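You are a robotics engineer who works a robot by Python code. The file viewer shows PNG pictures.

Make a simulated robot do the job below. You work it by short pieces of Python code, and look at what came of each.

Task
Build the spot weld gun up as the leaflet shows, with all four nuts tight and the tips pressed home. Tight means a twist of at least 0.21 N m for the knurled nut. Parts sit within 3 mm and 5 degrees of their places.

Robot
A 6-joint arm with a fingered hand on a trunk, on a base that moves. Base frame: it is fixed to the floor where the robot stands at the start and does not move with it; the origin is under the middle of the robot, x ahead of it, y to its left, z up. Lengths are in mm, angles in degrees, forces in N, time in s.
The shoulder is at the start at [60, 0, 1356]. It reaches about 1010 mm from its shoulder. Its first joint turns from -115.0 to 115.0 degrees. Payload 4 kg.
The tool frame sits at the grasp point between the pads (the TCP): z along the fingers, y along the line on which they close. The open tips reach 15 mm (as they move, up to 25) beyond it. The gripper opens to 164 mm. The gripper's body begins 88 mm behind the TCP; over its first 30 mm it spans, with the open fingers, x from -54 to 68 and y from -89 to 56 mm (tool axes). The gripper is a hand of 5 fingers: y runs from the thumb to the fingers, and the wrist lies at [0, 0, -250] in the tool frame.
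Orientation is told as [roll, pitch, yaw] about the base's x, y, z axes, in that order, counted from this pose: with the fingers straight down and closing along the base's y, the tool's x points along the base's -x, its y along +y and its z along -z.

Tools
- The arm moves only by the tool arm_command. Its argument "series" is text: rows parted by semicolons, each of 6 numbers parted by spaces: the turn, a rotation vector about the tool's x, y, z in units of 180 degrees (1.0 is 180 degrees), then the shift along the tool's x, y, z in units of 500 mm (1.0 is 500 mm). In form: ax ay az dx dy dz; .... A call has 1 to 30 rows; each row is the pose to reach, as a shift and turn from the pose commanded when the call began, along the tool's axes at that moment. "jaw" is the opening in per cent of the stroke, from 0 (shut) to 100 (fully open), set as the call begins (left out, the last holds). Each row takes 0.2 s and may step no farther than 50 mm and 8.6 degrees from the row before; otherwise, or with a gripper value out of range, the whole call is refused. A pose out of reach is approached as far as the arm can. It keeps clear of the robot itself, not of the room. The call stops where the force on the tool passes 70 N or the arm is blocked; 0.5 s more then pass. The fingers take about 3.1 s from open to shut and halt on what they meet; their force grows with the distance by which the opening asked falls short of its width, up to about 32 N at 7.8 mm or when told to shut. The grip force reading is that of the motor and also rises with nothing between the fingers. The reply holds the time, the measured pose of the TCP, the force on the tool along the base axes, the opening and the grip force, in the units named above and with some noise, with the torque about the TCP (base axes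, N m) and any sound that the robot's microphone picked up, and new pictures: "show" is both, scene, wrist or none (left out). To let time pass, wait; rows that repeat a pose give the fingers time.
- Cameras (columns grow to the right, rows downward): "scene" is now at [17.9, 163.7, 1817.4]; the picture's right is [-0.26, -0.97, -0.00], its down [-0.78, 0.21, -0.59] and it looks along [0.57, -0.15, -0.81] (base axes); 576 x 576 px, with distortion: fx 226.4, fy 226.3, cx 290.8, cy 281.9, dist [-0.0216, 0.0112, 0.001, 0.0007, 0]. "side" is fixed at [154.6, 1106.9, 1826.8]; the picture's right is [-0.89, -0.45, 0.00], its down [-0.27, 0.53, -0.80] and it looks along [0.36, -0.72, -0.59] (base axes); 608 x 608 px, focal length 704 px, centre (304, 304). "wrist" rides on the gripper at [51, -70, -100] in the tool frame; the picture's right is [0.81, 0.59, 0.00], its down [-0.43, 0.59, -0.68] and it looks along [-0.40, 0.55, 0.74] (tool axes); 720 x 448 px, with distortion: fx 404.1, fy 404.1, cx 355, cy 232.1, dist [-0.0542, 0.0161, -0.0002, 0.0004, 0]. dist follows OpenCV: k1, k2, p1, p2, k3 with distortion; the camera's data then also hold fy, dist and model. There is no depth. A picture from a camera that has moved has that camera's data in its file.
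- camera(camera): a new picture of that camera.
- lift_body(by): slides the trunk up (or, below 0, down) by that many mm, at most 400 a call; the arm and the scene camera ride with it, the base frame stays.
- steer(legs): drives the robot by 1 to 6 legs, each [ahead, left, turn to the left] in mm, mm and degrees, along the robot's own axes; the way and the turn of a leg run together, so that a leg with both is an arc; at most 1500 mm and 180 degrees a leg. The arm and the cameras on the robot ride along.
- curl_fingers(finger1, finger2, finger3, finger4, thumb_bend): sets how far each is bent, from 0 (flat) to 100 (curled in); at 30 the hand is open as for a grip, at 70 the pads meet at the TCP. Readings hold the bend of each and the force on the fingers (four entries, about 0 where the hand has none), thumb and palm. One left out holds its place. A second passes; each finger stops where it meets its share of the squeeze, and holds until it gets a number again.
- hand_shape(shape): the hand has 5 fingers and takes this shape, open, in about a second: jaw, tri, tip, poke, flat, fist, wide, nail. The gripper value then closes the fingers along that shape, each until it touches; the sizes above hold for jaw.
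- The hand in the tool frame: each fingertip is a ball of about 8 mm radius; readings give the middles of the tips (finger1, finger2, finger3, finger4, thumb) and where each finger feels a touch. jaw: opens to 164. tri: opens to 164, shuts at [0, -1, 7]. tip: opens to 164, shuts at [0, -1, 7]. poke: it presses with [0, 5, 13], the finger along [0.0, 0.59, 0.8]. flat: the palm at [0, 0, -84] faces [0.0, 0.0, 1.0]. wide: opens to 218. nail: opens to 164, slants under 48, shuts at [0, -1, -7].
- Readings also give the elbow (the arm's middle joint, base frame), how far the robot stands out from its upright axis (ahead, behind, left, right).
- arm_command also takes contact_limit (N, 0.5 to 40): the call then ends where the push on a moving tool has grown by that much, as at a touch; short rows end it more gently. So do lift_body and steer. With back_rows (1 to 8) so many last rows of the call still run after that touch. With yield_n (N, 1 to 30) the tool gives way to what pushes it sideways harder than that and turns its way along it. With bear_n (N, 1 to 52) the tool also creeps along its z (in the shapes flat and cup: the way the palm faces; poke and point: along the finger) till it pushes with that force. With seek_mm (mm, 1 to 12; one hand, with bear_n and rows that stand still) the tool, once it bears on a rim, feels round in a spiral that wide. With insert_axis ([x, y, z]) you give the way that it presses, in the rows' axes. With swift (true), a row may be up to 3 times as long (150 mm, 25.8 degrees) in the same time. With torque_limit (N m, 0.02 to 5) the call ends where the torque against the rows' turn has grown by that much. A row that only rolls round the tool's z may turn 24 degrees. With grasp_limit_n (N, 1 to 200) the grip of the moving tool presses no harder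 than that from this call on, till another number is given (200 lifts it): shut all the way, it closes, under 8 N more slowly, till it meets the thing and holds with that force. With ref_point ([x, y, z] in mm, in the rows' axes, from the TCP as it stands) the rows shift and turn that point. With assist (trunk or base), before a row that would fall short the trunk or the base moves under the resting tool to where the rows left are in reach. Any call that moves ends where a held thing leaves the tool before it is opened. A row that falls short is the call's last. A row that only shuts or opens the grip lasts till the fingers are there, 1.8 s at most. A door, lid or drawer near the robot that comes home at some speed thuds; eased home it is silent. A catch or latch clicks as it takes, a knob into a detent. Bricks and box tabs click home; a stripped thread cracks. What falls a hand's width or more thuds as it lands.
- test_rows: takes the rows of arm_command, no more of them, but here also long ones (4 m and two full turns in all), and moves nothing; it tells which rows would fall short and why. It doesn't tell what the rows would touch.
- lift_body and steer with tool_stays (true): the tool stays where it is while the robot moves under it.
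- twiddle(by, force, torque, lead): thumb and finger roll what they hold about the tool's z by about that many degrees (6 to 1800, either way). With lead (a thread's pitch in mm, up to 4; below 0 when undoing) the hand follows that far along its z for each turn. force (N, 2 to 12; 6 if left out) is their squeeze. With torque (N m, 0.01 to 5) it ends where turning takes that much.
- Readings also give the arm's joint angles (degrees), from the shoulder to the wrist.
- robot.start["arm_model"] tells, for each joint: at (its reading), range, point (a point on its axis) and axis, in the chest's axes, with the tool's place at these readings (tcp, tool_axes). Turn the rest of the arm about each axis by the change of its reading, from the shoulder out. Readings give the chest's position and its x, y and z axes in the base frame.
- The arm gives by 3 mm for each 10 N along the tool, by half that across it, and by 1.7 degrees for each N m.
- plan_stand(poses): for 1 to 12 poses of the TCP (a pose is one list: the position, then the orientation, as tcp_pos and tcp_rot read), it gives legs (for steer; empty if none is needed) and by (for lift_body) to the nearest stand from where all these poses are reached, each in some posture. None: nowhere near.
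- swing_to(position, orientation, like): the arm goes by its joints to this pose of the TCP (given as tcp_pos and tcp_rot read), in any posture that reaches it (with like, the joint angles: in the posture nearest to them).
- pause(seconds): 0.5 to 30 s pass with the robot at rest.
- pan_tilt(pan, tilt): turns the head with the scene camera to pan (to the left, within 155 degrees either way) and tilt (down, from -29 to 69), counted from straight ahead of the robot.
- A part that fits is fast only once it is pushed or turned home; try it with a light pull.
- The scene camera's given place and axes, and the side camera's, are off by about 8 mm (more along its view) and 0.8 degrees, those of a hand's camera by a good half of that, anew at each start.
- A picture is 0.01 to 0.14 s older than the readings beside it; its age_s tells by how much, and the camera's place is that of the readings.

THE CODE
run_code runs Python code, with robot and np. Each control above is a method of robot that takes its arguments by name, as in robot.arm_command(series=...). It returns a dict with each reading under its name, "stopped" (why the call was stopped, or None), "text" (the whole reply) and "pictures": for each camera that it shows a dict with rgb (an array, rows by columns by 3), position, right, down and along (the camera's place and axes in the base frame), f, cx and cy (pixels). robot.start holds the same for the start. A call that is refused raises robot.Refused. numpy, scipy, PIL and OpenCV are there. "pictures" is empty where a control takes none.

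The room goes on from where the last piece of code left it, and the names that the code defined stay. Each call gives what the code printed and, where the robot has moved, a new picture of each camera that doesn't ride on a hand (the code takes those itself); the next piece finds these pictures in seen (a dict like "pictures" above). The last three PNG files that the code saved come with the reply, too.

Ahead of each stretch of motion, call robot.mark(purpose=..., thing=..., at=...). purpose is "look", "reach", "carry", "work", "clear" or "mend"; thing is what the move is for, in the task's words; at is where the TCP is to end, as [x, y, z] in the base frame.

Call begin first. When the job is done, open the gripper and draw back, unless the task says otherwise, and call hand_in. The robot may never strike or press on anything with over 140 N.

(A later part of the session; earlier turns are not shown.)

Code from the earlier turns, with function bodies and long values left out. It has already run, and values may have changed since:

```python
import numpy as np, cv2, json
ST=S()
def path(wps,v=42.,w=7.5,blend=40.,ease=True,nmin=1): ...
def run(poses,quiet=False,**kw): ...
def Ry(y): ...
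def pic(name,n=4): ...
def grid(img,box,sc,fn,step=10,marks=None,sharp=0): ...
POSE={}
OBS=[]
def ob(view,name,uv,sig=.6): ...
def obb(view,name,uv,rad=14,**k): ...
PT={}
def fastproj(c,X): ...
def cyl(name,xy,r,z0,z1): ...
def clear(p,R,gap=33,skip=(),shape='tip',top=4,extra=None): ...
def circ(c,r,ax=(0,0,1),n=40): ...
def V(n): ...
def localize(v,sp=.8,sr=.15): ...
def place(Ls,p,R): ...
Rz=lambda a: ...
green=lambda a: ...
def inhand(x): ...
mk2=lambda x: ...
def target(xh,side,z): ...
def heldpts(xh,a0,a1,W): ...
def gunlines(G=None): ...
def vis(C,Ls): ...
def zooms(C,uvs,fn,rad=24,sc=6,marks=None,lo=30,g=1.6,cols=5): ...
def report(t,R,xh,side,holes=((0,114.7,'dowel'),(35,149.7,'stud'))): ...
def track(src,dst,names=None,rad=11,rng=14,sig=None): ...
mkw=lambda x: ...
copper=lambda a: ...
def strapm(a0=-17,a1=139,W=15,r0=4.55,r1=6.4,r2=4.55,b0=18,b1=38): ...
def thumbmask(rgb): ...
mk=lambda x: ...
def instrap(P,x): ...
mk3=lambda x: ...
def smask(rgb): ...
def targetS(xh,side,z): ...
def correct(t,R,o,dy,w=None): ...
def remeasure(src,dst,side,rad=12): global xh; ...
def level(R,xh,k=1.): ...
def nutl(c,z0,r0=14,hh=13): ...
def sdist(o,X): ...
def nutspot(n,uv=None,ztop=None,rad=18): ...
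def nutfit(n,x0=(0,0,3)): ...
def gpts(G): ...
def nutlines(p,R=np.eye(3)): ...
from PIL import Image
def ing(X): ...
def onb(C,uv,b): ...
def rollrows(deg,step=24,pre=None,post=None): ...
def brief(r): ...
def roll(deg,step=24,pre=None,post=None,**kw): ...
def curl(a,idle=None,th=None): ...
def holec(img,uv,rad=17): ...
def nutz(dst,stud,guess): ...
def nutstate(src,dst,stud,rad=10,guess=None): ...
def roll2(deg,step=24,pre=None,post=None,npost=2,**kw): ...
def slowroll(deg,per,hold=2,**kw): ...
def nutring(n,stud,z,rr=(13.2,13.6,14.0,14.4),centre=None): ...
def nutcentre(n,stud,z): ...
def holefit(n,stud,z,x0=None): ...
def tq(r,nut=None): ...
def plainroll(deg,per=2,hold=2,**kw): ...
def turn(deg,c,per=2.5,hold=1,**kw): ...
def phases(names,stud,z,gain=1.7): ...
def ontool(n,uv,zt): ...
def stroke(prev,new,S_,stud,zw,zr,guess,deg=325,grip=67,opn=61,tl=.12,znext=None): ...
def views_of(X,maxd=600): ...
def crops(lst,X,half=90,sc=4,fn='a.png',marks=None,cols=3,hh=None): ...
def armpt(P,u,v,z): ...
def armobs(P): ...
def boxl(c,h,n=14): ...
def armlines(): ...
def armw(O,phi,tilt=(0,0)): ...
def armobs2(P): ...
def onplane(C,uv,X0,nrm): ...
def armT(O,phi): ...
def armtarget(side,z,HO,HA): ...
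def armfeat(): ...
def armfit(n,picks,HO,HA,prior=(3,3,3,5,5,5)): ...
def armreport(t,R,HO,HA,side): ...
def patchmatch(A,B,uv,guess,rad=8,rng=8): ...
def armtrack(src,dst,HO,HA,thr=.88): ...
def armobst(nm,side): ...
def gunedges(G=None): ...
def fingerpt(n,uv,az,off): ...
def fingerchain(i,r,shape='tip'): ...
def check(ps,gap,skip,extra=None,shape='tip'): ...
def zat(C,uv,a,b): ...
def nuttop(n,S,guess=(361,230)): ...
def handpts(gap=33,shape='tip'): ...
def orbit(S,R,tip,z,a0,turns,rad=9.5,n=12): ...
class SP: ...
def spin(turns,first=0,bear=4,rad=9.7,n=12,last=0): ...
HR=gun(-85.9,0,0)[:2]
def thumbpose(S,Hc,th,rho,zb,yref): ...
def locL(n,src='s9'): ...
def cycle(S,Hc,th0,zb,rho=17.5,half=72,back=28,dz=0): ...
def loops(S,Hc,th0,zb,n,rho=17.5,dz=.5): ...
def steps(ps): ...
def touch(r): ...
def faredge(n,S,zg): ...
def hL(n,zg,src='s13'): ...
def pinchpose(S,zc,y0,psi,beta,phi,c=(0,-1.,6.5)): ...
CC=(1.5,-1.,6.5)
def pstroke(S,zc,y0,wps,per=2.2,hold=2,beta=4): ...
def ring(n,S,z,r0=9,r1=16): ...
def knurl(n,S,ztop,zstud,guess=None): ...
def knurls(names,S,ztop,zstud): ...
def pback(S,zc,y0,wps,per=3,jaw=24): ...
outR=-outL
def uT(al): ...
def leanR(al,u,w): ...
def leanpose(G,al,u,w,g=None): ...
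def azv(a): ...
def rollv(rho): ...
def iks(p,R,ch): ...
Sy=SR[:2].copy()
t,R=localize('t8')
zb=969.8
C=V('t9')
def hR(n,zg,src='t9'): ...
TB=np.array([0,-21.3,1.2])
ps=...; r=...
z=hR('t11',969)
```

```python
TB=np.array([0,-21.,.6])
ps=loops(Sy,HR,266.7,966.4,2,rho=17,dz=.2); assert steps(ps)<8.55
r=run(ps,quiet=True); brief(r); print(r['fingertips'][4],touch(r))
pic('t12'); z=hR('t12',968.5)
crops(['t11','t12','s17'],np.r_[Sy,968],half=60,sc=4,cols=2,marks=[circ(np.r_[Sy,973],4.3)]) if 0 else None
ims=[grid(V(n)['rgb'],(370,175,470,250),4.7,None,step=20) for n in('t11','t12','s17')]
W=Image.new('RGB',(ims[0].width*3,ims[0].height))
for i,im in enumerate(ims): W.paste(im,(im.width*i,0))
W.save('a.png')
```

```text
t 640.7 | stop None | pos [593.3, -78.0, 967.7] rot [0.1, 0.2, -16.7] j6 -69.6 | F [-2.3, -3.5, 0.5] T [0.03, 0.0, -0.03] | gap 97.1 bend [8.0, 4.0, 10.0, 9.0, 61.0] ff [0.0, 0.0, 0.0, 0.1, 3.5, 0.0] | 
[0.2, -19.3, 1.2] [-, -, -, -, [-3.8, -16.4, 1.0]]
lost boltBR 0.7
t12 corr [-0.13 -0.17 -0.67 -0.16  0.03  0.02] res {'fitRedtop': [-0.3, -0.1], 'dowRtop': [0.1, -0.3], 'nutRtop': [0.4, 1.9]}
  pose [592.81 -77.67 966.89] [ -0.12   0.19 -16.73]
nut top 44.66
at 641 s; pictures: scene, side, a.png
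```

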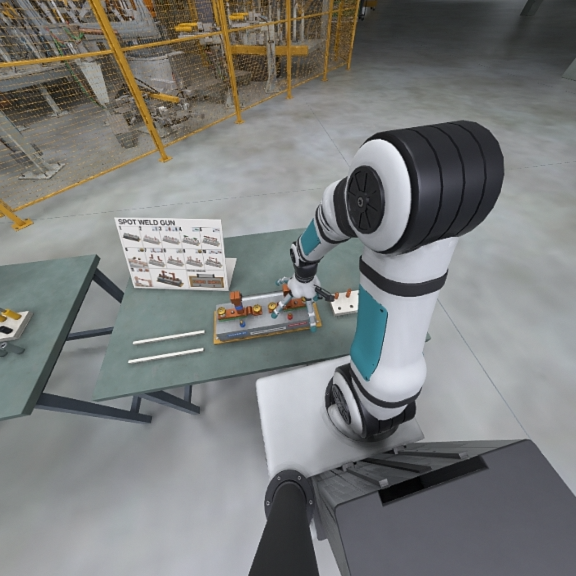

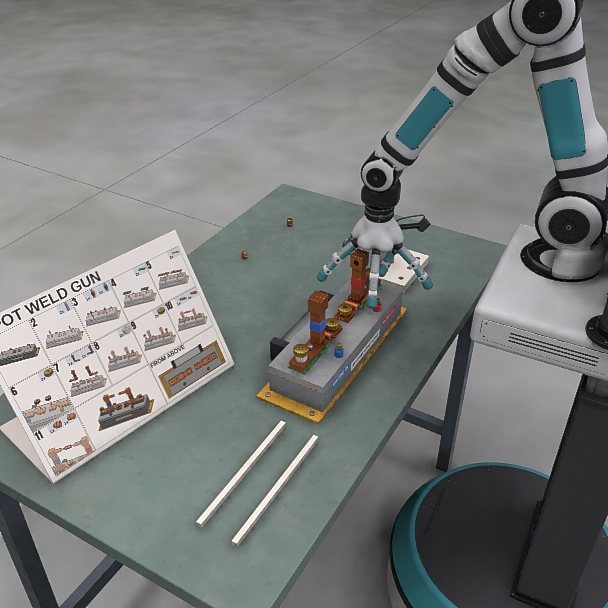

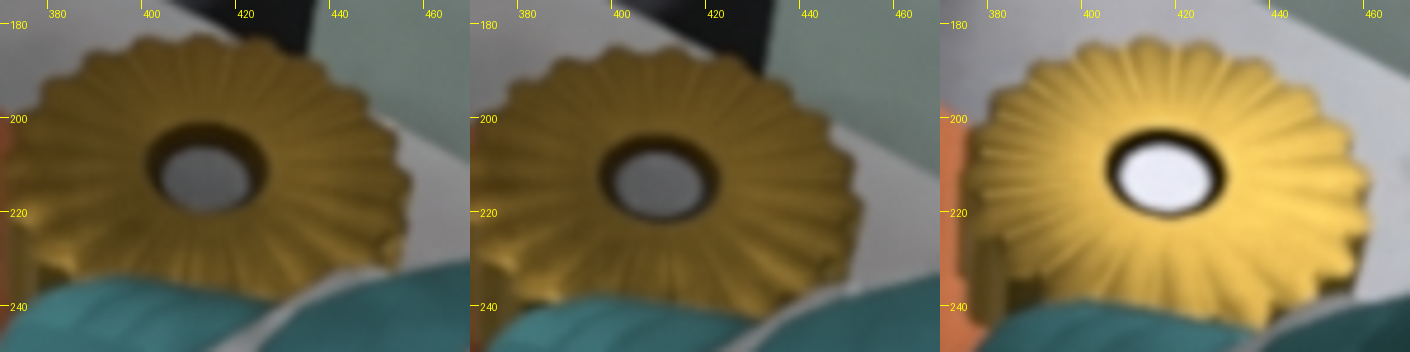

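```python
t=POSE['t12'][0]; print(t-ST.p); ST.p=.5*ST.p+.5*(t+[.35,.5,.3])
S_=np.r_[Sy,963.]
p0,R0=pinchpose(Sy,963.2,-3.3,-15.5,4,-7,CC)
ps=path([thumbpose(Sy,HR,202,26,967.5,0),thumbpose(Sy,HR,242,27,969,0),(p0,R0)],v=6,w=3,blend=8)
print(check(ps,27,('studR','bushR'),shape='thumb')); print(check(ps[-4:],45,('studR','bushR')))
robot.mark(purpose='reach',thing='fourth knurled nut',at=p0.tolist())
r=run(ps+[ps[-1]]*2,quiet=True,jaw=26); brief(r); print(r['fingertips'],touch(r))
pic('t13'); C=V('t13')
grid(C['rgb'],(120,0,600,448),2.4,'a.png',step=20,marks=[fastproj(C,PT[k]) for k in ['fitRedtop','boltBR','plBR','studR']])
```

```text
[-2.4  -3.09  0.29]
14 rows [(5.5, 'aRhead', 'f3', 0), (10.6, 'aRfoot', 'th', 0), (16.1, 'aRpost', 'f3', 13), (18.7, 'strapR', 'th', 0), (19.4, 'fitRg2', 'f2', 4)] | ik True min [  -4.   12.    0.  129.    0.   32. -108.] max [  1.  17.   0. 137.   7.  41. -68.]
(5.5, True)
4 rows [(2.2, 'dowR', 'f3', 0), (2.3, 'aRhead', 'f3', 0), (2.8, 'aRpost', 'f3', 3), (10.8, 'aRfoot', 'f3', 0)] | ik True min [   1.   16.    0.  129.    5.   38. -108.] max [   1.   17.    0.  131.    7.   41. -100.]
(2.2, True)
t 644.0 | stop None | pos [608.7, -88.9, 969.1] rot [5.6, 5.7, 12.4] j6 -108.4 | F [0.35, 0.33, 0.2] T [-0.02, -0.03, 0.0] | gap 43.3 bend [0.0, 60.0, 60.0, 0.0, 59.0] ff [0.0, 0.1, 0.0, 0.0, 0.1, 0.0] | 
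[[110.4, -35.8, -9.3], [17.1, 24.2, 6.1], [-17.2, 23.8, 6.0], [-113.4, -37.0, -10.9], [0.3, -28.3, 6.5]]
at 644 s; pictures: scene, side, a.png
```

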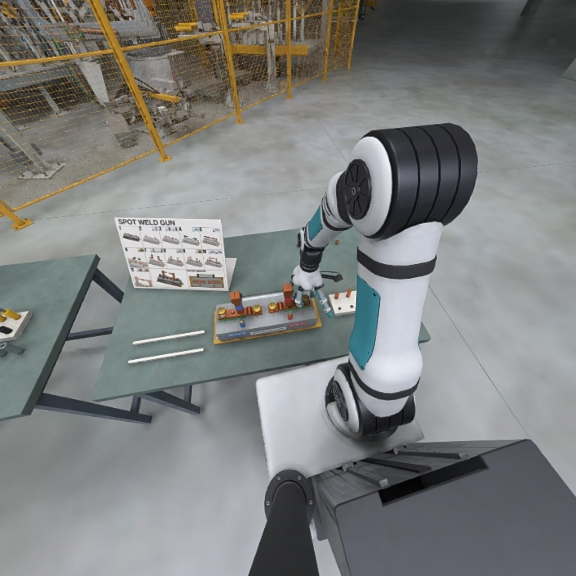

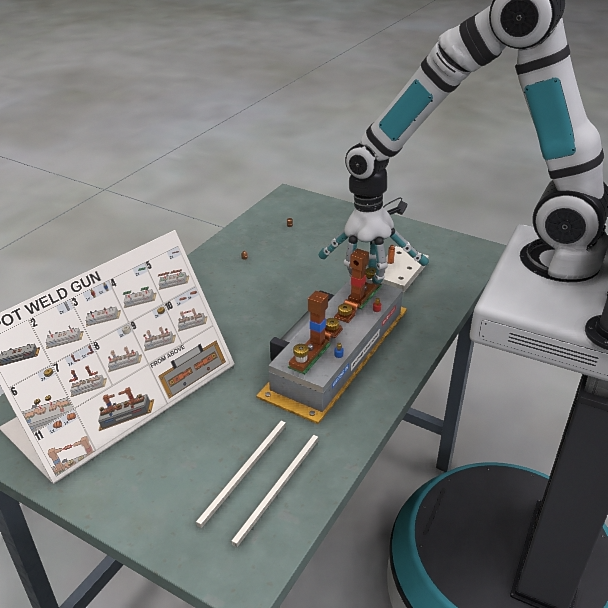

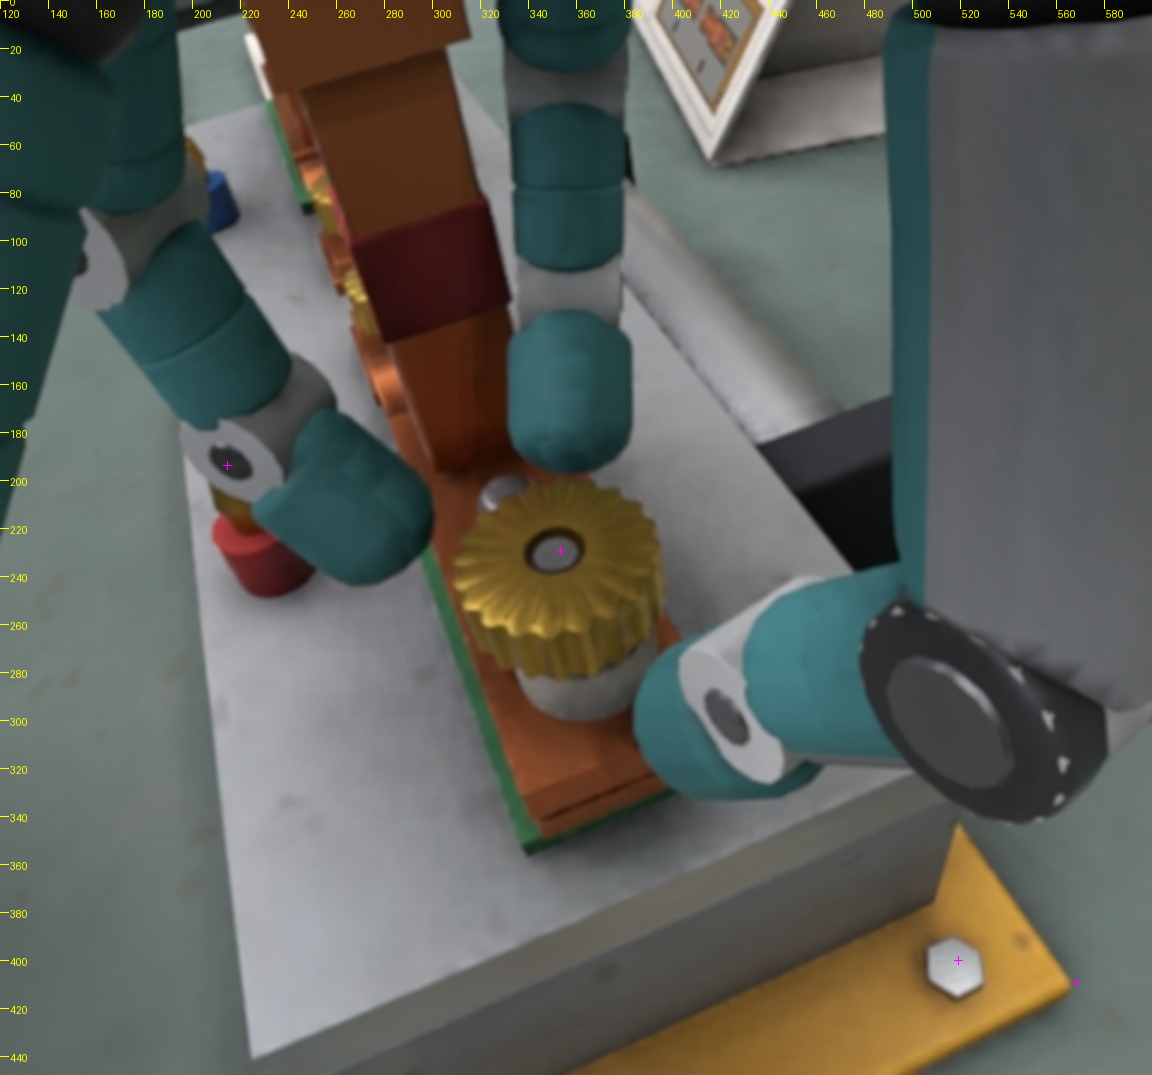

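```python
PT['studR2']=np.r_[Sy,967.1]
obb('t13','boltBR',(518,403),rad=17,dark=False,ch=(0,0,1)); ob('t13','plBR',(566.5,410.5),.8); obb('t13','studR2',(351,230.5),rad=9,dark=False,ch=(0,0,1))
t,R=localize('t13'); print(t-ST.p); ST.p=t.copy()
p0,R0=pinchpose(Sy,963.2,-3.3,-17.5,4,-7,CC)
r=run(path([(p0,R0)],v=1.5,w=1,ease=False),quiet=True); brief(r)
r=run([(p0,R0)]*6,jaw=0,grasp_limit_n=200,quiet=True); brief(r); print(touch(r),tq(r))
pic('t14'); track('t13','t14'); t,R=localize('t14'); print(t-p0)
robot.mark(purpose='work',thing='fourth knurled nut',at=p0.tolist())
r=pstroke(Sy,963.2,-3.3,[(-17.5,-7),(-6,-7),(3,-1),(11,5),(16,8.5)])
pic('t15'); C=V('t15'); obb('t15','boltBR',fastproj(C,PT['boltBR'])[0],rad=17,dark=False,ch=(0,0,1)); obb('t15','studR2',fastproj(C,PT['studR2'])[0],rad=10,dark=False,ch=(0,0,1)); t,R=localize('t15'); print(clear(t,R,22,('studR','bushR'),top=2))
knurls(['t13','t14','t15'],Sy,968.2,967.1)
```

```text
t13 boltBR [518.03 403.19] [20.7 24.2] [0.03 0.19]
t13 studR2 [351.41 230.94] [12.9 17.9] [0.41 0.44]
t13 corr [ 0.9   0.52 -0.01  0.07 -0.17  0.06] res {'boltBR': [-0.0, -0.4], 'plBR': [0.7, 1.7], 'studR2': [-0.0, 0.1]}
  pose [608.54 -88.25 968.75] [ 5.64  5.51 12.52]
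[ 0.83  1.35 -0.84]
t 644.8 | stop None | pos [607.6, -89.8, 969.2] rot [6.1, 5.6, 14.3] j6 -110.3 | F [-0.4, 1.1, 0.7] T [0.03, -0.02, 0.02] | gap 43.3 bend [0.0, 60.0, 60.0, 0.0, 59.0] ff [0.0, 0.1, 0.1, 0.0, 0.0, 0.1] | 
t 647.6 | stop None | pos [608.1, -90.3, 969.7] rot [5.9, 5.6, 14.4] j6 -110.3 | F [1.21, 0.6, 0.19] T [-0.02, -0.03, 0.05] | gap 23.9 bend [20.0, 65.0, 66.0, 26.0, 64.0] ff [0.1, 17.8, 16.5, 0.0, 29.1, 0.0] | 
[-, [9.2, 11.3, 6.5], [-6.6, 9.7, 5.8], -, [1.1, -14.5, 6.3]] 0.051314680092544515
t14 corr [ 0.36  0.57 -0.6   0.11 -0.1   0.05] res {'boltBR': [-0.1, -0.4], 'plBR': [0.9, 2.0], 'studR2': [0.0, 0.1]}
  pose [608.36 -89.76 968.78] [ 5.94  5.45 14.52]
[ 0.69 -0.2  -0.82]
t 651.7 | stop None | pos [608.2, -91.0, 969.2] rot [6.0, -7.0, -19.6] j6 -80.3 | F [3.85, 1.85, -0.31] T [-0.02, 0.11, 0.14] | gap 24.2 bend [21.0, 65.0, 66.0, 27.0, 64.0] ff [0.1, 21.3, 15.5, 0.0, 31.2, 0.0] | 
   torque on nut 0.147 [[12.0, 14.8, 5.5], [-9.6, 13.8, 5.9]] [0.0, -17.3, 5.0] [-, [10.3, 11.1, 6.5], [-7.2, 10.5, 4.6], -, [1.9, -13.5, 5.0]]
t15 boltBR [472.75 368.35] [16.7 20.2] [1.17 1.74]
t15 studR2 [350.81 227.75] [11.4 18.2] [0.61 2.19]
t15 corr [0.55 0.67 0.23 0.09 0.02 0.03] res {'boltBR': [-0.1, -0.0], 'studR2': [0.0, -0.0]}
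  pose [608.38 -90.52 968.59] [  6.07  -6.91 -19.51]
[(-1.2, 'aRhead', 'f2'), (1.1, 'aRpost', 'f2')]
t13 15.8
t14 16.9
t15 11.8
at 652 s; pictures: scene, side, a.png
```

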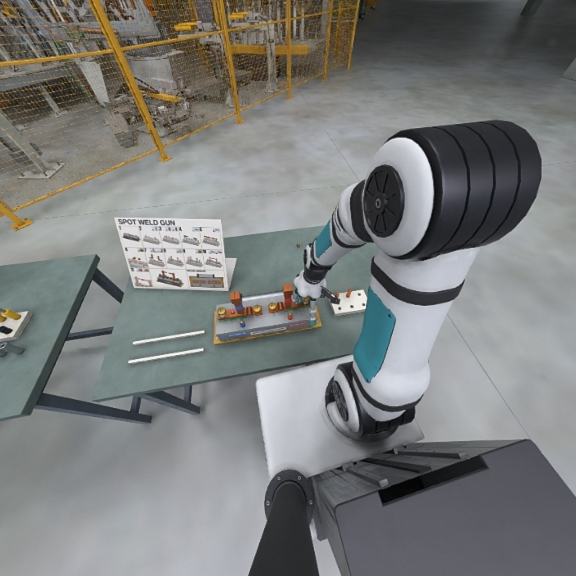

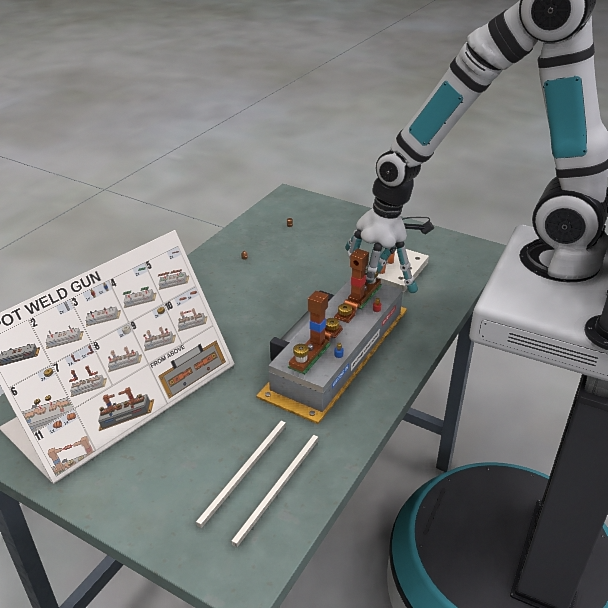

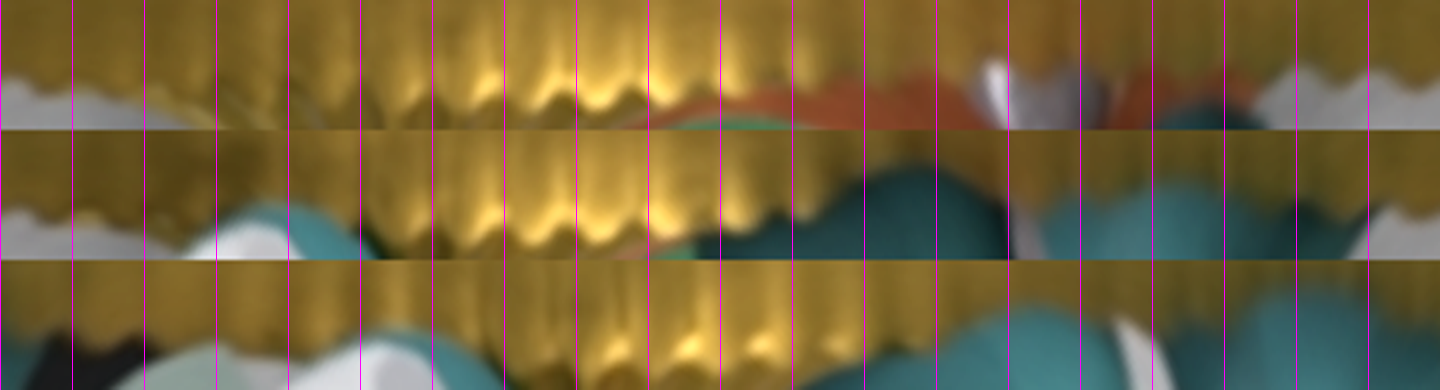

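```python
r=pback(Sy,963.2,-3.3,[(16,8.5),(9,6),(-17.5,-7)],per=2.6)
pic('t16'); track('t13','t16'); t,R=localize('t16'); print(t-ST.p); e=t-ST.p
ST.p=ST.p+.6*e
r=run([(p0,R0)]*7,jaw=0,grasp_limit_n=200,quiet=True); brief(r); print(tq(r),touch(r))
r=pstroke(Sy,963.2,-3.3,[(-17.5,-7),(-6,-7),(3,-1),(11,5.5)])
pic('t17'); C=V('t17'); obb('t17','boltBR',fastproj(C,PT['boltBR'])[0],rad=17,dark=False,ch=(0,0,1)); obb('t17','studR2',fastproj(C,PT['studR2'])[0],rad=10,dark=False,ch=(0,0,1)); t,R=localize('t17'); print(clear(t,R,22,('studR','bushR'),top=2))
knurls(['t13','t15','t16','t17'],Sy,968.2,967.1)
```

```text
t 655.0 | stop None | pos [608.0, -88.9, 970.7] rot [5.8, 5.5, 14.2] j6 -110.1 | F [-0.4, -0.6, -0.4] T [0.01, 0.02, -0.01] | gap 40.1 bend [0.0, 60.0, 60.0, 0.0, 60.0] ff [0.0, 0.0, 0.1, 0.0, 0.0, 0.0] | 
t16 corr [ 0.17 -0.14  0.19 -0.01 -0.36  0.07] res {'boltBR': [0.1, -0.4], 'plBR': [0.9, 1.6], 'studR2': [-0.1, 0.1]}
  pose [608.36 -89.82 970.4 ] [ 5.7   5.19 14.3 ]
[ 0.69 -0.26  0.81]
t 657.5 | stop None | pos [608.5, -90.4, 969.4] rot [5.7, 5.6, 14.0] j6 -109.8 | F [-1.98, -1.47, 0.05] T [-0.04, 0.02, -0.09] | gap 20.4 bend [20.0, 64.0, 66.0, 27.0, 65.0] ff [0.1, 19.9, 17.8, 0.0, 31.4, 0.0] | 
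-0.094109309918146 [-, [8.2, 11.8, 6.1], [-6.6, 10.9, 5.8], -, [-0.5, -13.2, 7.2]]
t 661.4 | stop None | pos [605.2, -92.1, 969.4] rot [4.8, -4.6, -14.1] j6 -84.6 | F [-1.75, -0.64, 0.08] T [-0.01, 0.14, 0.19] | gap 20.5 bend [22.0, 65.0, 65.0, 27.0, 65.0] ff [0.0, 23.5, 17.7, 0.0, 29.5, 0.1] | 
   torque on nut 0.187 [[12.0, 14.0, 6.5], [-8.9, 14.7, 5.6]] [0.2, -17.1, 5.8] [-, [9.1, 11.4, 6.0], [-5.8, 12.4, 6.3], -, [-0.2, -11.6, 5.8]]
t17 boltBR [480.69 366.46] [17.2 20.6] [1.98 3.53]
t17 studR2 [353.94 224.18] [12.  17.1] [1.36 3.48]
t17 corr [ 0.92  1.42  0.12  0.12 -0.05  0.07] res {'boltBR': [-0.1, -0.1], 'studR2': [0.0, 0.0]}
  pose [606.07 -90.95 968.94] [  4.86  -4.65 -13.98]
[(3.8, 'aRhead', 'f2'), (6.6, 'aRpost', 'f2')]
t13 15.8
t15 11.8
t16 10.6
t17 5.9
at 661 s; pictures: scene, side, a.png
```

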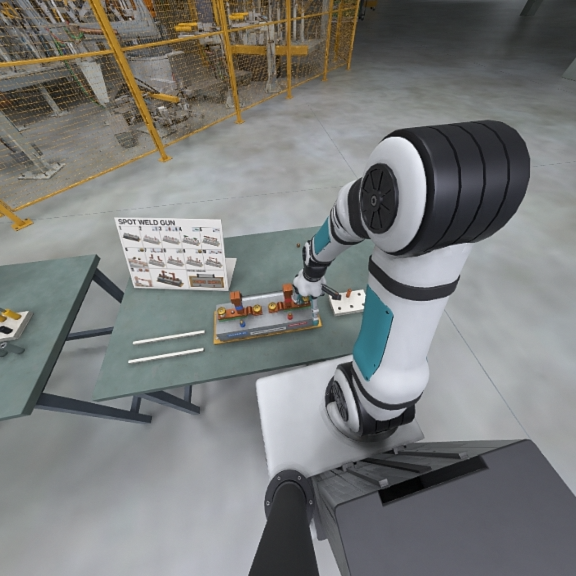

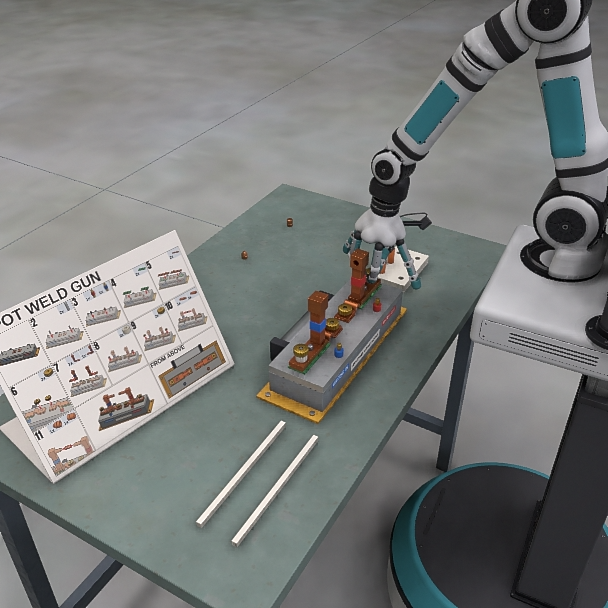

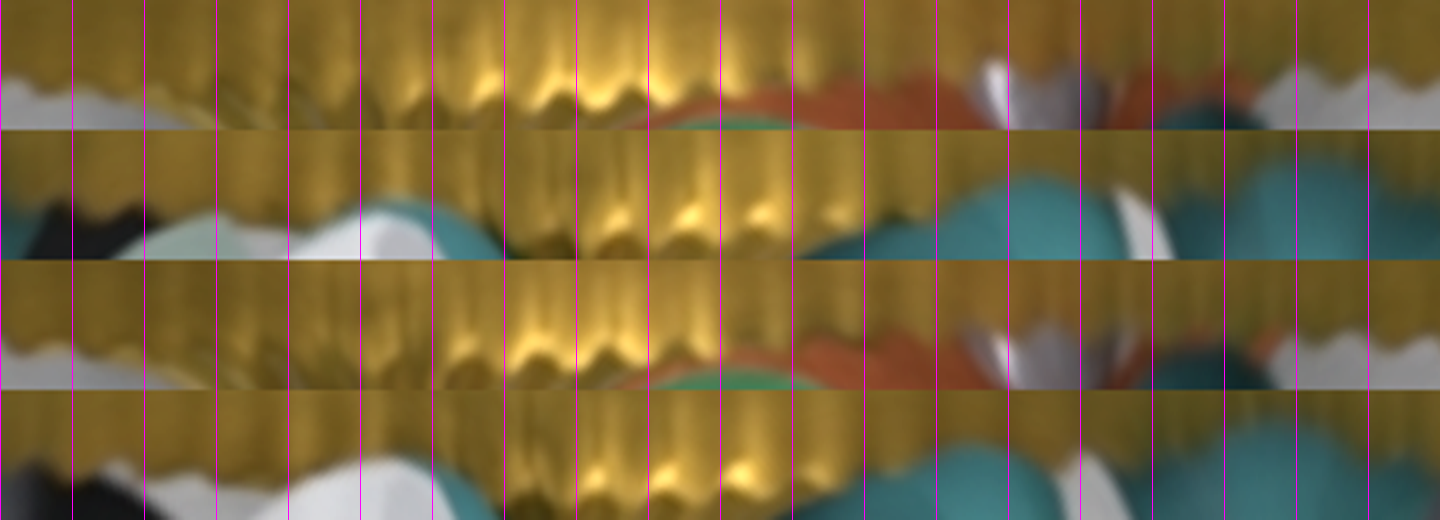

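```python
r=pstroke(Sy,963.2,-3.3,[(11,5.5),(19,8.5)],per=2)
pic('t18'); C=V('t18'); obb('t18','boltBR',fastproj(C,PT['boltBR'])[0],rad=17,dark=False,ch=(0,0,1)); obb('t18','studR2',fastproj(C,PT['studR2'])[0],rad=10,dark=False,ch=(0,0,1)); t,R=localize('t18'); print(clear(t,R,22,('studR','bushR'),top=2))
knurls(['t15','t17','t18'],Sy,968.2,967.1)
```

```text
t 663.1 | stop None | pos [604.4, -93.3, 969.4] rot [6.6, -6.4, -22.0] j6 -78.7 | F [-4.4, 1.0, 0.04] T [-0.09, 0.15, 0.27] | gap 20.5 bend [22.0, 65.0, 65.0, 27.0, 65.0] ff [0.0, 24.6, 18.8, 0.1, 30.1, 0.0] | 
   torque on nut 0.256 [[12.0, 15.3, 6.1], [-9.5, 15.4, 6.8]] [0.2, -17.1, 5.8] [-, [7.3, 12.0, 7.5], [-7.4, 11.6, 6.2], -, [0.8, -11.1, 5.4]]
t18 boltBR [474.04 359.34] [16.5 19.9] [1.26 3.63]
t18 studR2 [354.23 223.08] [11.3 17.6] [0.53 2.89]
t18 corr [ 1.26  1.04 -0.04  0.09 -0.16  0.1 ] res {'boltBR': [-0.1, -0.2], 'studR2': [0.0, 0.1]}
  pose [605.23 -91.37 969.1 ] [  6.69  -6.47 -22.01]
[(-0.3, 'aRhead', 'f2'), (2.2, 'aRpost', 'f2')]
t15 11.8
t17 5.9
t18 13.5
at 663 s; pictures: scene, side, a.png
```

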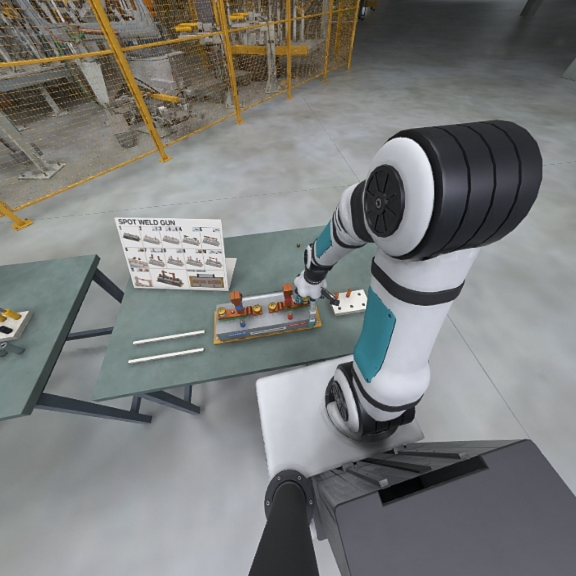

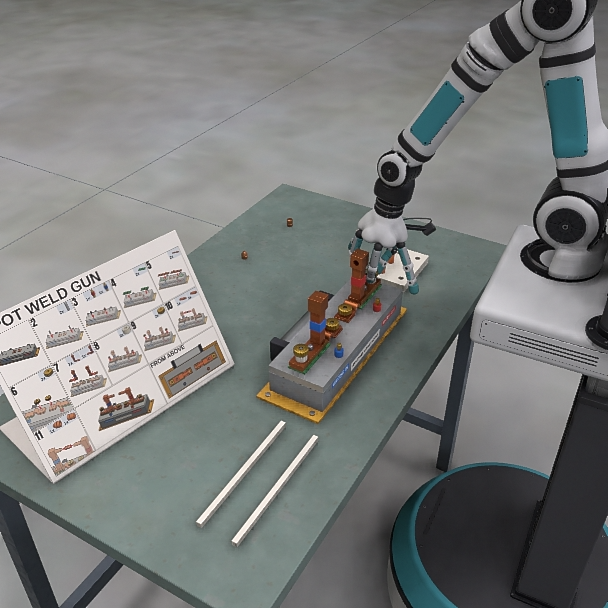

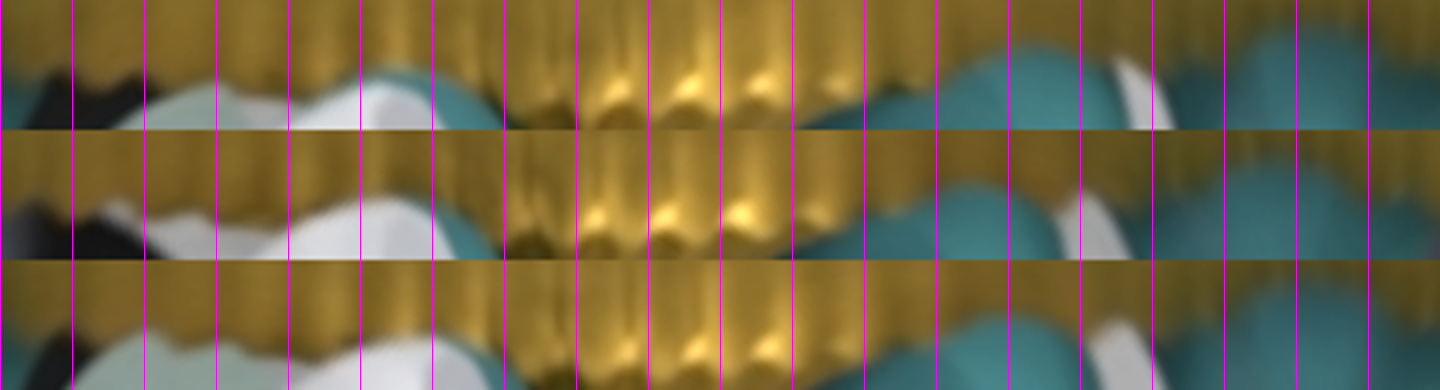

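```python
r=pback(Sy,963.2,-3.3,[(19,8.5),(11,6.5),(-14,-5.5)],per=2.6)
pic('t19'); C=V('t19'); obb('t19','boltBR',fastproj(C,PT['boltBR'])[0],rad=17,dark=False,ch=(0,0,1)); obb('t19','studR2',fastproj(C,PT['studR2'])[0],rad=10,dark=False,ch=(0,0,1)); t,R=localize('t19'); e=t-ST.p; print(e)
ST.p=ST.p+.5*e
p0,R0=pinchpose(Sy,963.2,-3.3,-14,4,-5.5,CC)
r=run([(p0,R0)]*7,jaw=0,grasp_limit_n=200,quiet=True); brief(r); print(tq(r),touch(r))
r=pstroke(Sy,963.2,-3.3,[(-14,-5.5),(-4,-5),(4,0),(10,5)])
pic('t20'); C=V('t20'); obb('t20','boltBR',fastproj(C,PT['boltBR'])[0],rad=17,dark=False,ch=(0,0,1)); obb('t20','studR2',fastproj(C,PT['studR2'])[0],rad=10,dark=False,ch=(0,0,1)); t,R=localize('t20'); print(clear(t,R,22,('studR','bushR'),top=2))
knurls(['t17','t18','t19','t20'],Sy,968.2,967.1)
```

```text
t 667.4 | stop None | pos [608.1, -90.8, 969.4] rot [5.3, 4.3, 10.9] j6 -107.3 | F [-0.5, -0.5, -0.3] T [-0.02, -0.01, 0.01] | gap 38.1 bend [0.0, 60.0, 60.0, 0.0, 61.0] ff [0.0, 0.0, 0.0, 0.0, 0.0, 0.0] | 
t19 boltBR [511.28 398.19] [20.4 23.6] [-0.1   0.78]
t19 studR2 [349.96 226.53] [12.8 17.9] [-0.83 -0.8 ]
t19 corr [ 0.27  0.19 -0.68  0.07 -0.08  0.07] res {'boltBR': [0.0, -0.1], 'studR2': [0.0, 0.1]}
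  pose [608.13 -90.48 968.91] [ 5.3   4.23 11.06]
[ 0.55 -0.85 -0.72]
t 669.8 | stop None | pos [608.9, -90.8, 969.1] rot [5.1, 4.3, 10.9] j6 -107.3 | F [2.54, -0.52, -0.27] T [-0.04, -0.03, 0.08] | gap 21.3 bend [17.0, 64.0, 66.0, 26.0, 65.0] ff [0.1, 18.0, 17.1, 0.1, 31.3, 0.1] | 
0.07934155076532001 [-, [10.3, 11.9, 6.2], [-7.3, 9.7, 6.5], -, [0.6, -13.0, 5.4]]
t 673.0 | stop None | pos [611.0, -93.7, 968.9] rot [4.8, -4.5, -13.2] j6 -85.8 | F [8.59, -4.51, 0.01] T [0.03, 0.0, 0.25] | gap 20.8 bend [17.0, 64.0, 69.0, 27.0, 65.0] ff [0.0, 24.5, 15.0, 0.0, 31.4, 0.0] | 
   torque on nut 0.254 [[14.1, 14.6, 6.3], [-11.9, 8.3, 3.8]] [0.1, -17.3, 6.3] [-, [12.0, 11.3, 7.0], [-8.6, 4.6, 4.3], -, [1.5, -13.0, 6.2]]
t20 boltBR [476.74 372.28] [17.5 20.5] [4.14 1.43]
t20 studR2 [342.87 228.85] [12.7 14.7] [ 3.21 -0.4 ]
t20 corr [ 0.08  1.61 -1.19  0.24  0.    0.08] res {'boltBR': [-0.2, -0.1], 'studR2': [0.1, 0.1]}
  pose [610.27 -92.07 968.85] [  5.02  -4.41 -13.06]
[(1.1, 'aRhead', 'f2'), (4.7, 'aRpost', 'f2')]
t17 5.9
t18 13.5
t19 12.3
t20 4.0
at 673 s; pictures: scene, side, a.png
```

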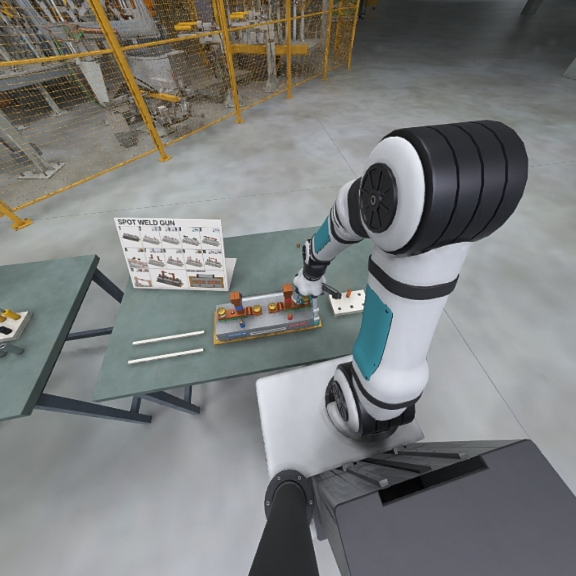

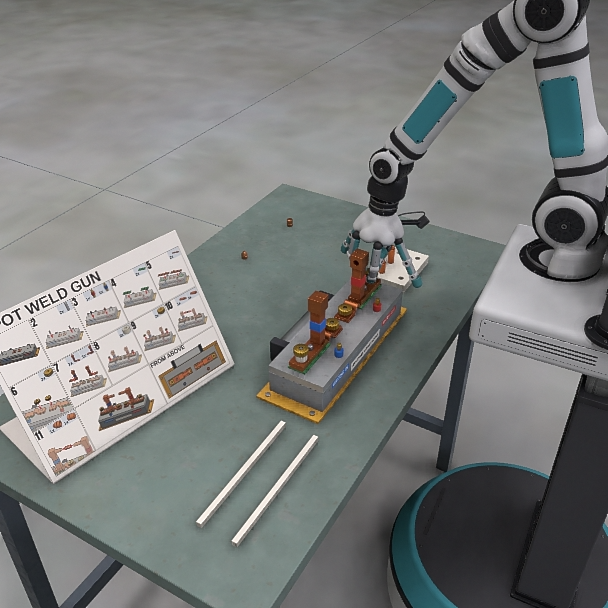

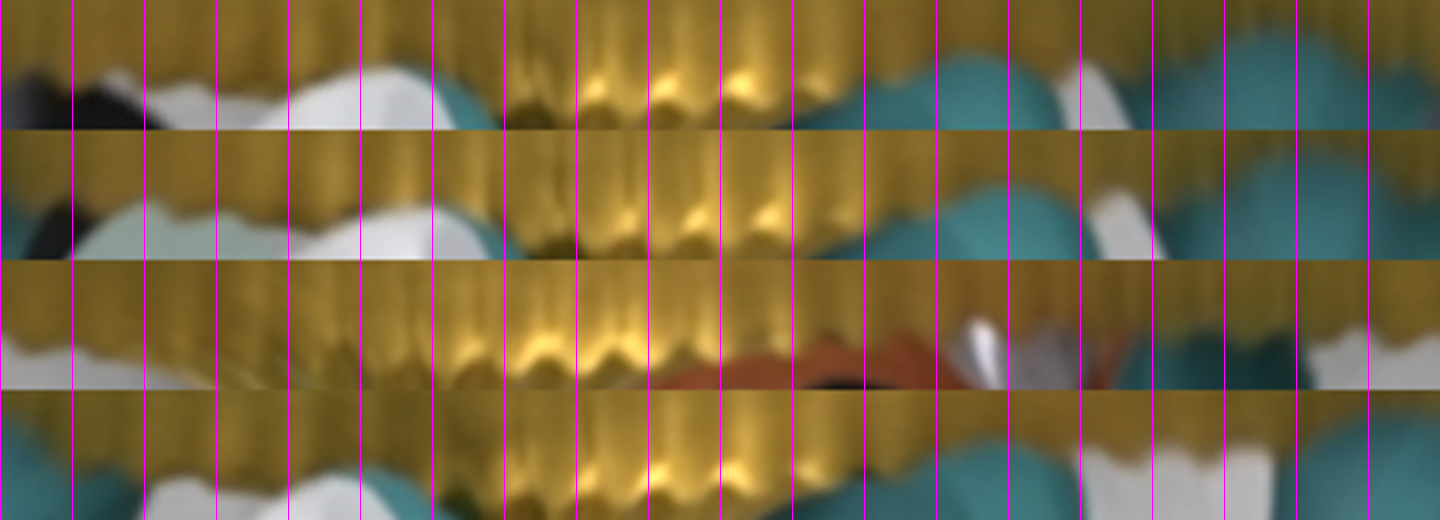

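```python
ps=[]
for k in range(1,5):
    p,R_=pinchpose(Sy,963.2,-3.3,10+5.5*k/4,4,5+3*k/4,CC); ps.append((p+np.array([-2.2,.8,0])*k/4,R_))
r=run(ps+[ps[-1]]*2,quiet=True); brief(r); print(tq(r),r['fingertips'],touch(r))
pic('t21'); track('t20','t21'); t,R=localize('t21'); print(clear(t,R,22,('studR','bushR'),top=2))
knurls(['t18','t20','t21'],Sy,968.2,967.1)
Image.fromarray(V('t21')['rgb']).save('b.png')
```

```text
t 674.7 | stop None | pos [611.1, -94.0, 969.3] rot [5.8, -7.1, -18.5] j6 -81.0 | F [14.01, -8.16, -0.84] T [-0.05, -0.07, 0.32] | gap 20.7 bend [17.0, 64.0, 68.0, 27.0, 65.0] ff [0.1, 27.6, 15.5, 0.0, 34.8, 0.0] | 
0.32631025789979284 [[100.0, -31.9, 0.2], [13.3, 16.5, 6.5], [-10.1, 10.4, 4.9], [-89.2, -28.6, 5.6], [0.1, -17.3, 6.3]] [-, [11.6, 11.2, 6.3], [-5.8, 7.6, 4.3], -, [3.2, -12.6, 5.8]]
t21 corr [ 0.14  1.25 -0.76  0.18 -0.    0.07] res {'boltBR': [-0.2, -0.1], 'studR2': [0.1, 0.1]}
  pose [610.69 -92.27 968.9 ] [  6.    -7.08 -18.45]
[(-1.9, 'aRhead', 'f2'), (1.2, 'aRpost', 'f2')]
t18 13.5
t20 4.0
t21 4.5
at 675 s; pictures: scene, side, a.png, b.png
```

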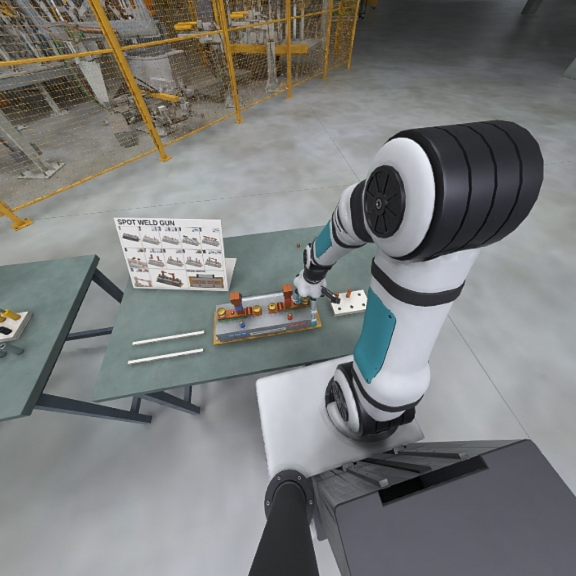

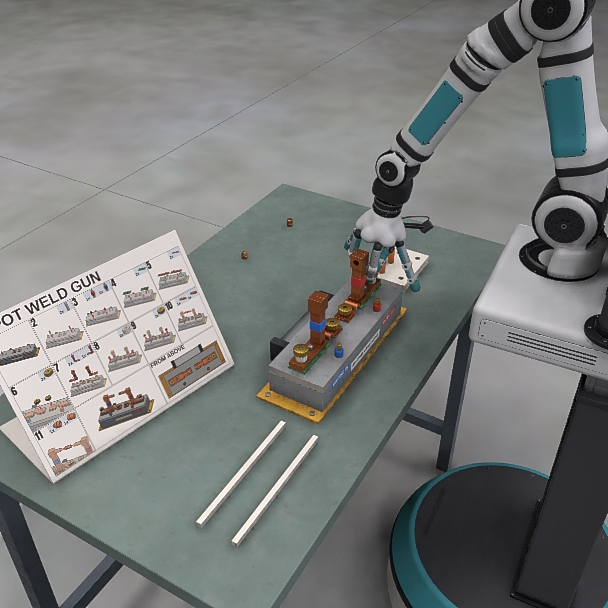

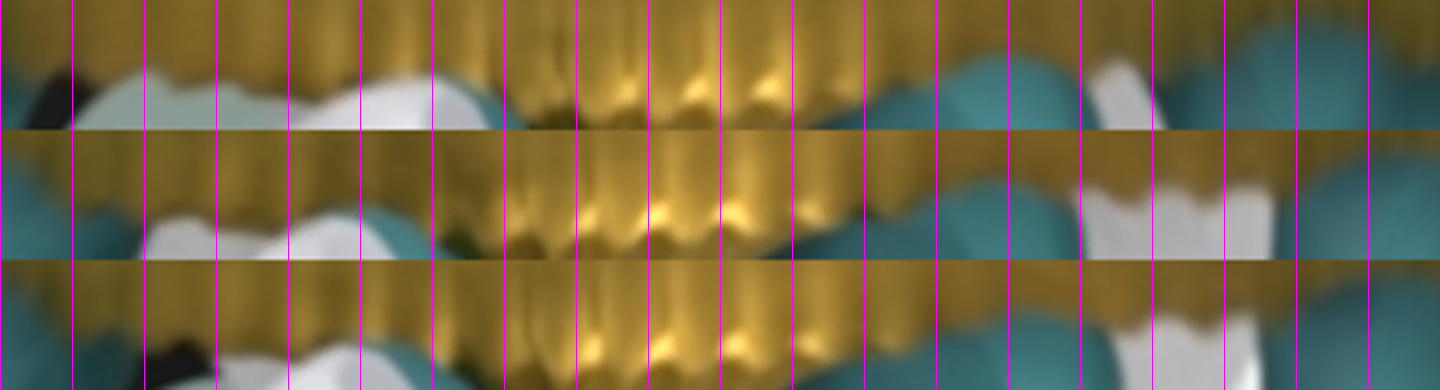

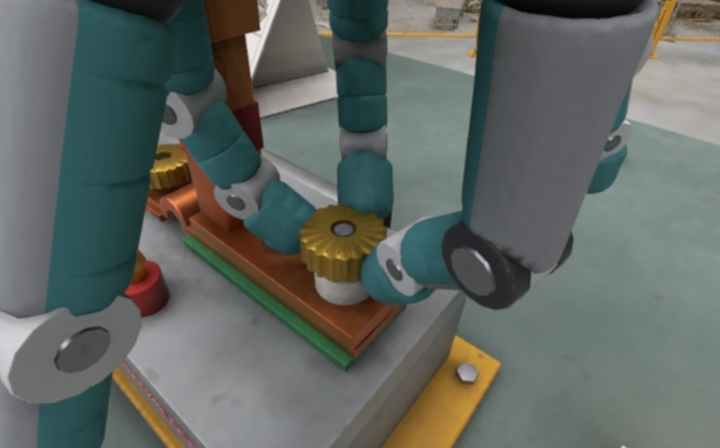

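```python
robot.mark(purpose='clear',thing='fourth knurled nut',at=[604,-115,1000])
ps=[pinchpose(Sy,963.2,-3.3,a,4,f,CC) for a,f in[(14.5,7.8),(13,7.5),(11.5,7),(9.5,6),(7,5)]]
r=run(ps,jaw=25,quiet=True); brief(r)
assert r['finger_gap']>33
cyl('nutoR',Sy,14.5,954,968.3)
pA=(np.r_[Sy,994]+outR*10,Ry(-4))
ps=path([pA],v=10,w=4); print(check(ps,41,('studR','bushR')))
r=run(ps,quiet=True); brief(r)
pic('t22'); track('t5','t22'); t,R=localize('t22'); print(t-ST.p); knurls(['t19','t21','t22'],Sy,968.2,967.1)
Image.fromarray(V('t22')['rgb']).save('b.png')
```

```text
t 676.2 | stop None | pos [605.9, -90.1, 969.8] rot [4.5, -4.3, -10.7] j6 -87.6 | F [-0.6, -0.1, 0.1] T [0.01, 0.02, 0.01] | gap 40.0 bend [9.0, 60.0, 60.0, 1.0, 60.0] ff [0.1, 0.0, 0.1, 0.0, 0.0, 0.1] | 
4 rows [(2.2, 'nutoR', 'f2', 1), (6.5, 'aRhead', 'f2', 0), (7.9, 'dowR', 'f2', 0), (8.0, 'aRpost', 'f2', 0)] | ik True min [ -0.  10.   0. 134.   0.  28. -87.] max [  1.  11.   0. 137.   7.  36. -86.]
(2.2, True)
t 677.3 | stop None | pos [605.5, -101.7, 994.4] rot [0.2, 0.0, -4.1] j6 -86.4 | F [-0.2, 0.2, 0.0] T [-0.02, 0.02, 0.03] | gap 41.1 bend [9.0, 60.0, 60.0, 0.0, 60.0] ff [0.0, 0.0, 0.1, 0.0, 0.0, 0.0] | 
t22 corr [ 0.68  0.94 -0.2   0.07 -0.04  0.02] res {'fitRedtop': [0.1, 0.0], 'plBR': [0.0, 0.1], 'boltBR': [-0.1, -0.2]}
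  pose [ 605.85 -100.83  994.09] [ 0.2   0.02 -4.01]
[ 0.72 -0.44  0.09]
t19 12.3
t21 4.5
t22 3.0
at 677 s; pictures: scene, side, a.png, b.png
```

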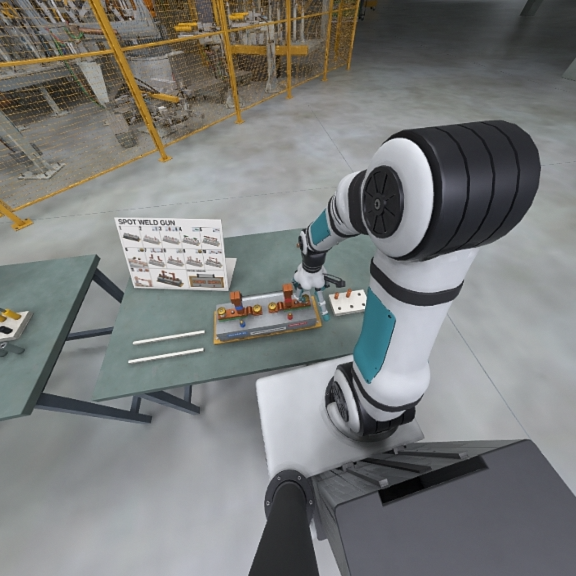

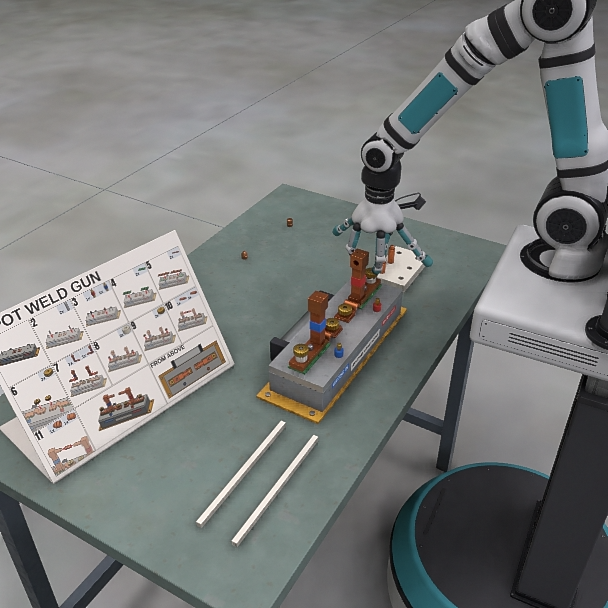

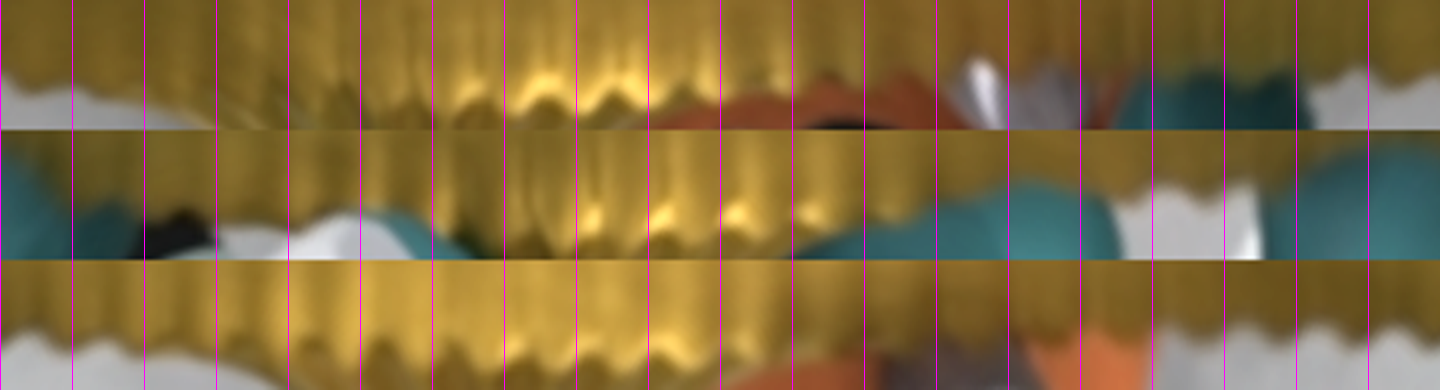

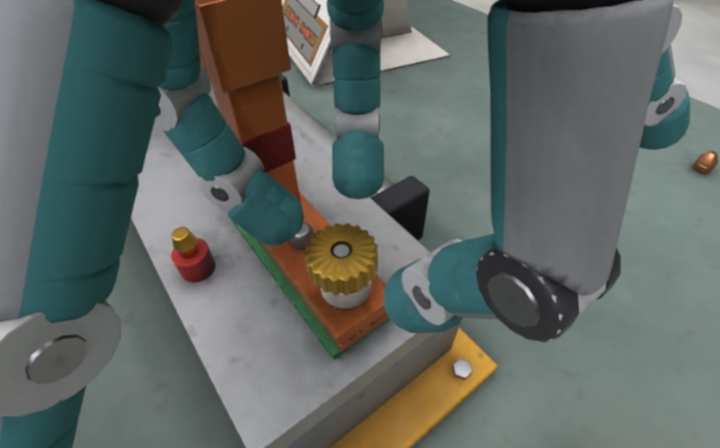

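```python
print(views_of([631,-257,890])[:16])
print(views_of([977,-162,860])[:8]); print(views_of([952,-360,860])[:8])
vs=[v[1] for v in views_of([631,-257,890])[:12]]
crops(vs[:9],[631,-257,890],half=120,hh=80,sc=2,cols=3)
```

```text
[(110, 'f2', [58.0, 309.0], False), (145, 'f1', [128.0, 384.0], True), (152, 'd2', [492.0, 181.0], False), (156, 'c2', [228.0, 178.0], True), (156, 'c3', [229.0, 178.0], False), (185, 'd1', [477.0, 256.0], True), (186, 'c1', [252.0, 258.0], True), (234, 'g4', [640.0, 13.0], False), (257, 'g1', [611.0, 54.0], True), (258, 'g10', [578.0, 98.0], False), (264, 'g9', [571.0, 106.0], False), (278, 'g8', [561.0, 132.0], True), (284, 'c6', [534.0, 105.0], False), (284, 'c7', [534.0, 105.0], False), (285, 'k23', [683.0, 108.0], False), (287, 'g7', [555.0, 147.0], True)]
[(126, 'q3', [148.0, 274.0], False), (128, 'q2', [157.0, 270.0], False), (132, 't1', [16.0, 374.0], False), (143, 'q1', [169.0, 334.0], False), (178, 'r2', [466.0, 133.0], False), (178, 'r3', [464.0, 125.0], False), (179, 's2', [113.0, 147.0], False), (179, 's3', [111.0, 144.0], False)]
[(191, 't3', [462.0, 116.0], False), (192, 't2', [459.0, 115.0], False), (197, 'h2', [564.0, 51.0], False), (208, 't1', [455.0, 158.0], False), (210, 'g3', [50.0, 47.0], False), (217, 'g2', [57.0, 62.0], True), (219, 'h3', [547.0, 102.0], False), (226, 'h1', [540.0, 115.0], False)]
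at 677 s; pictures: a.png
```

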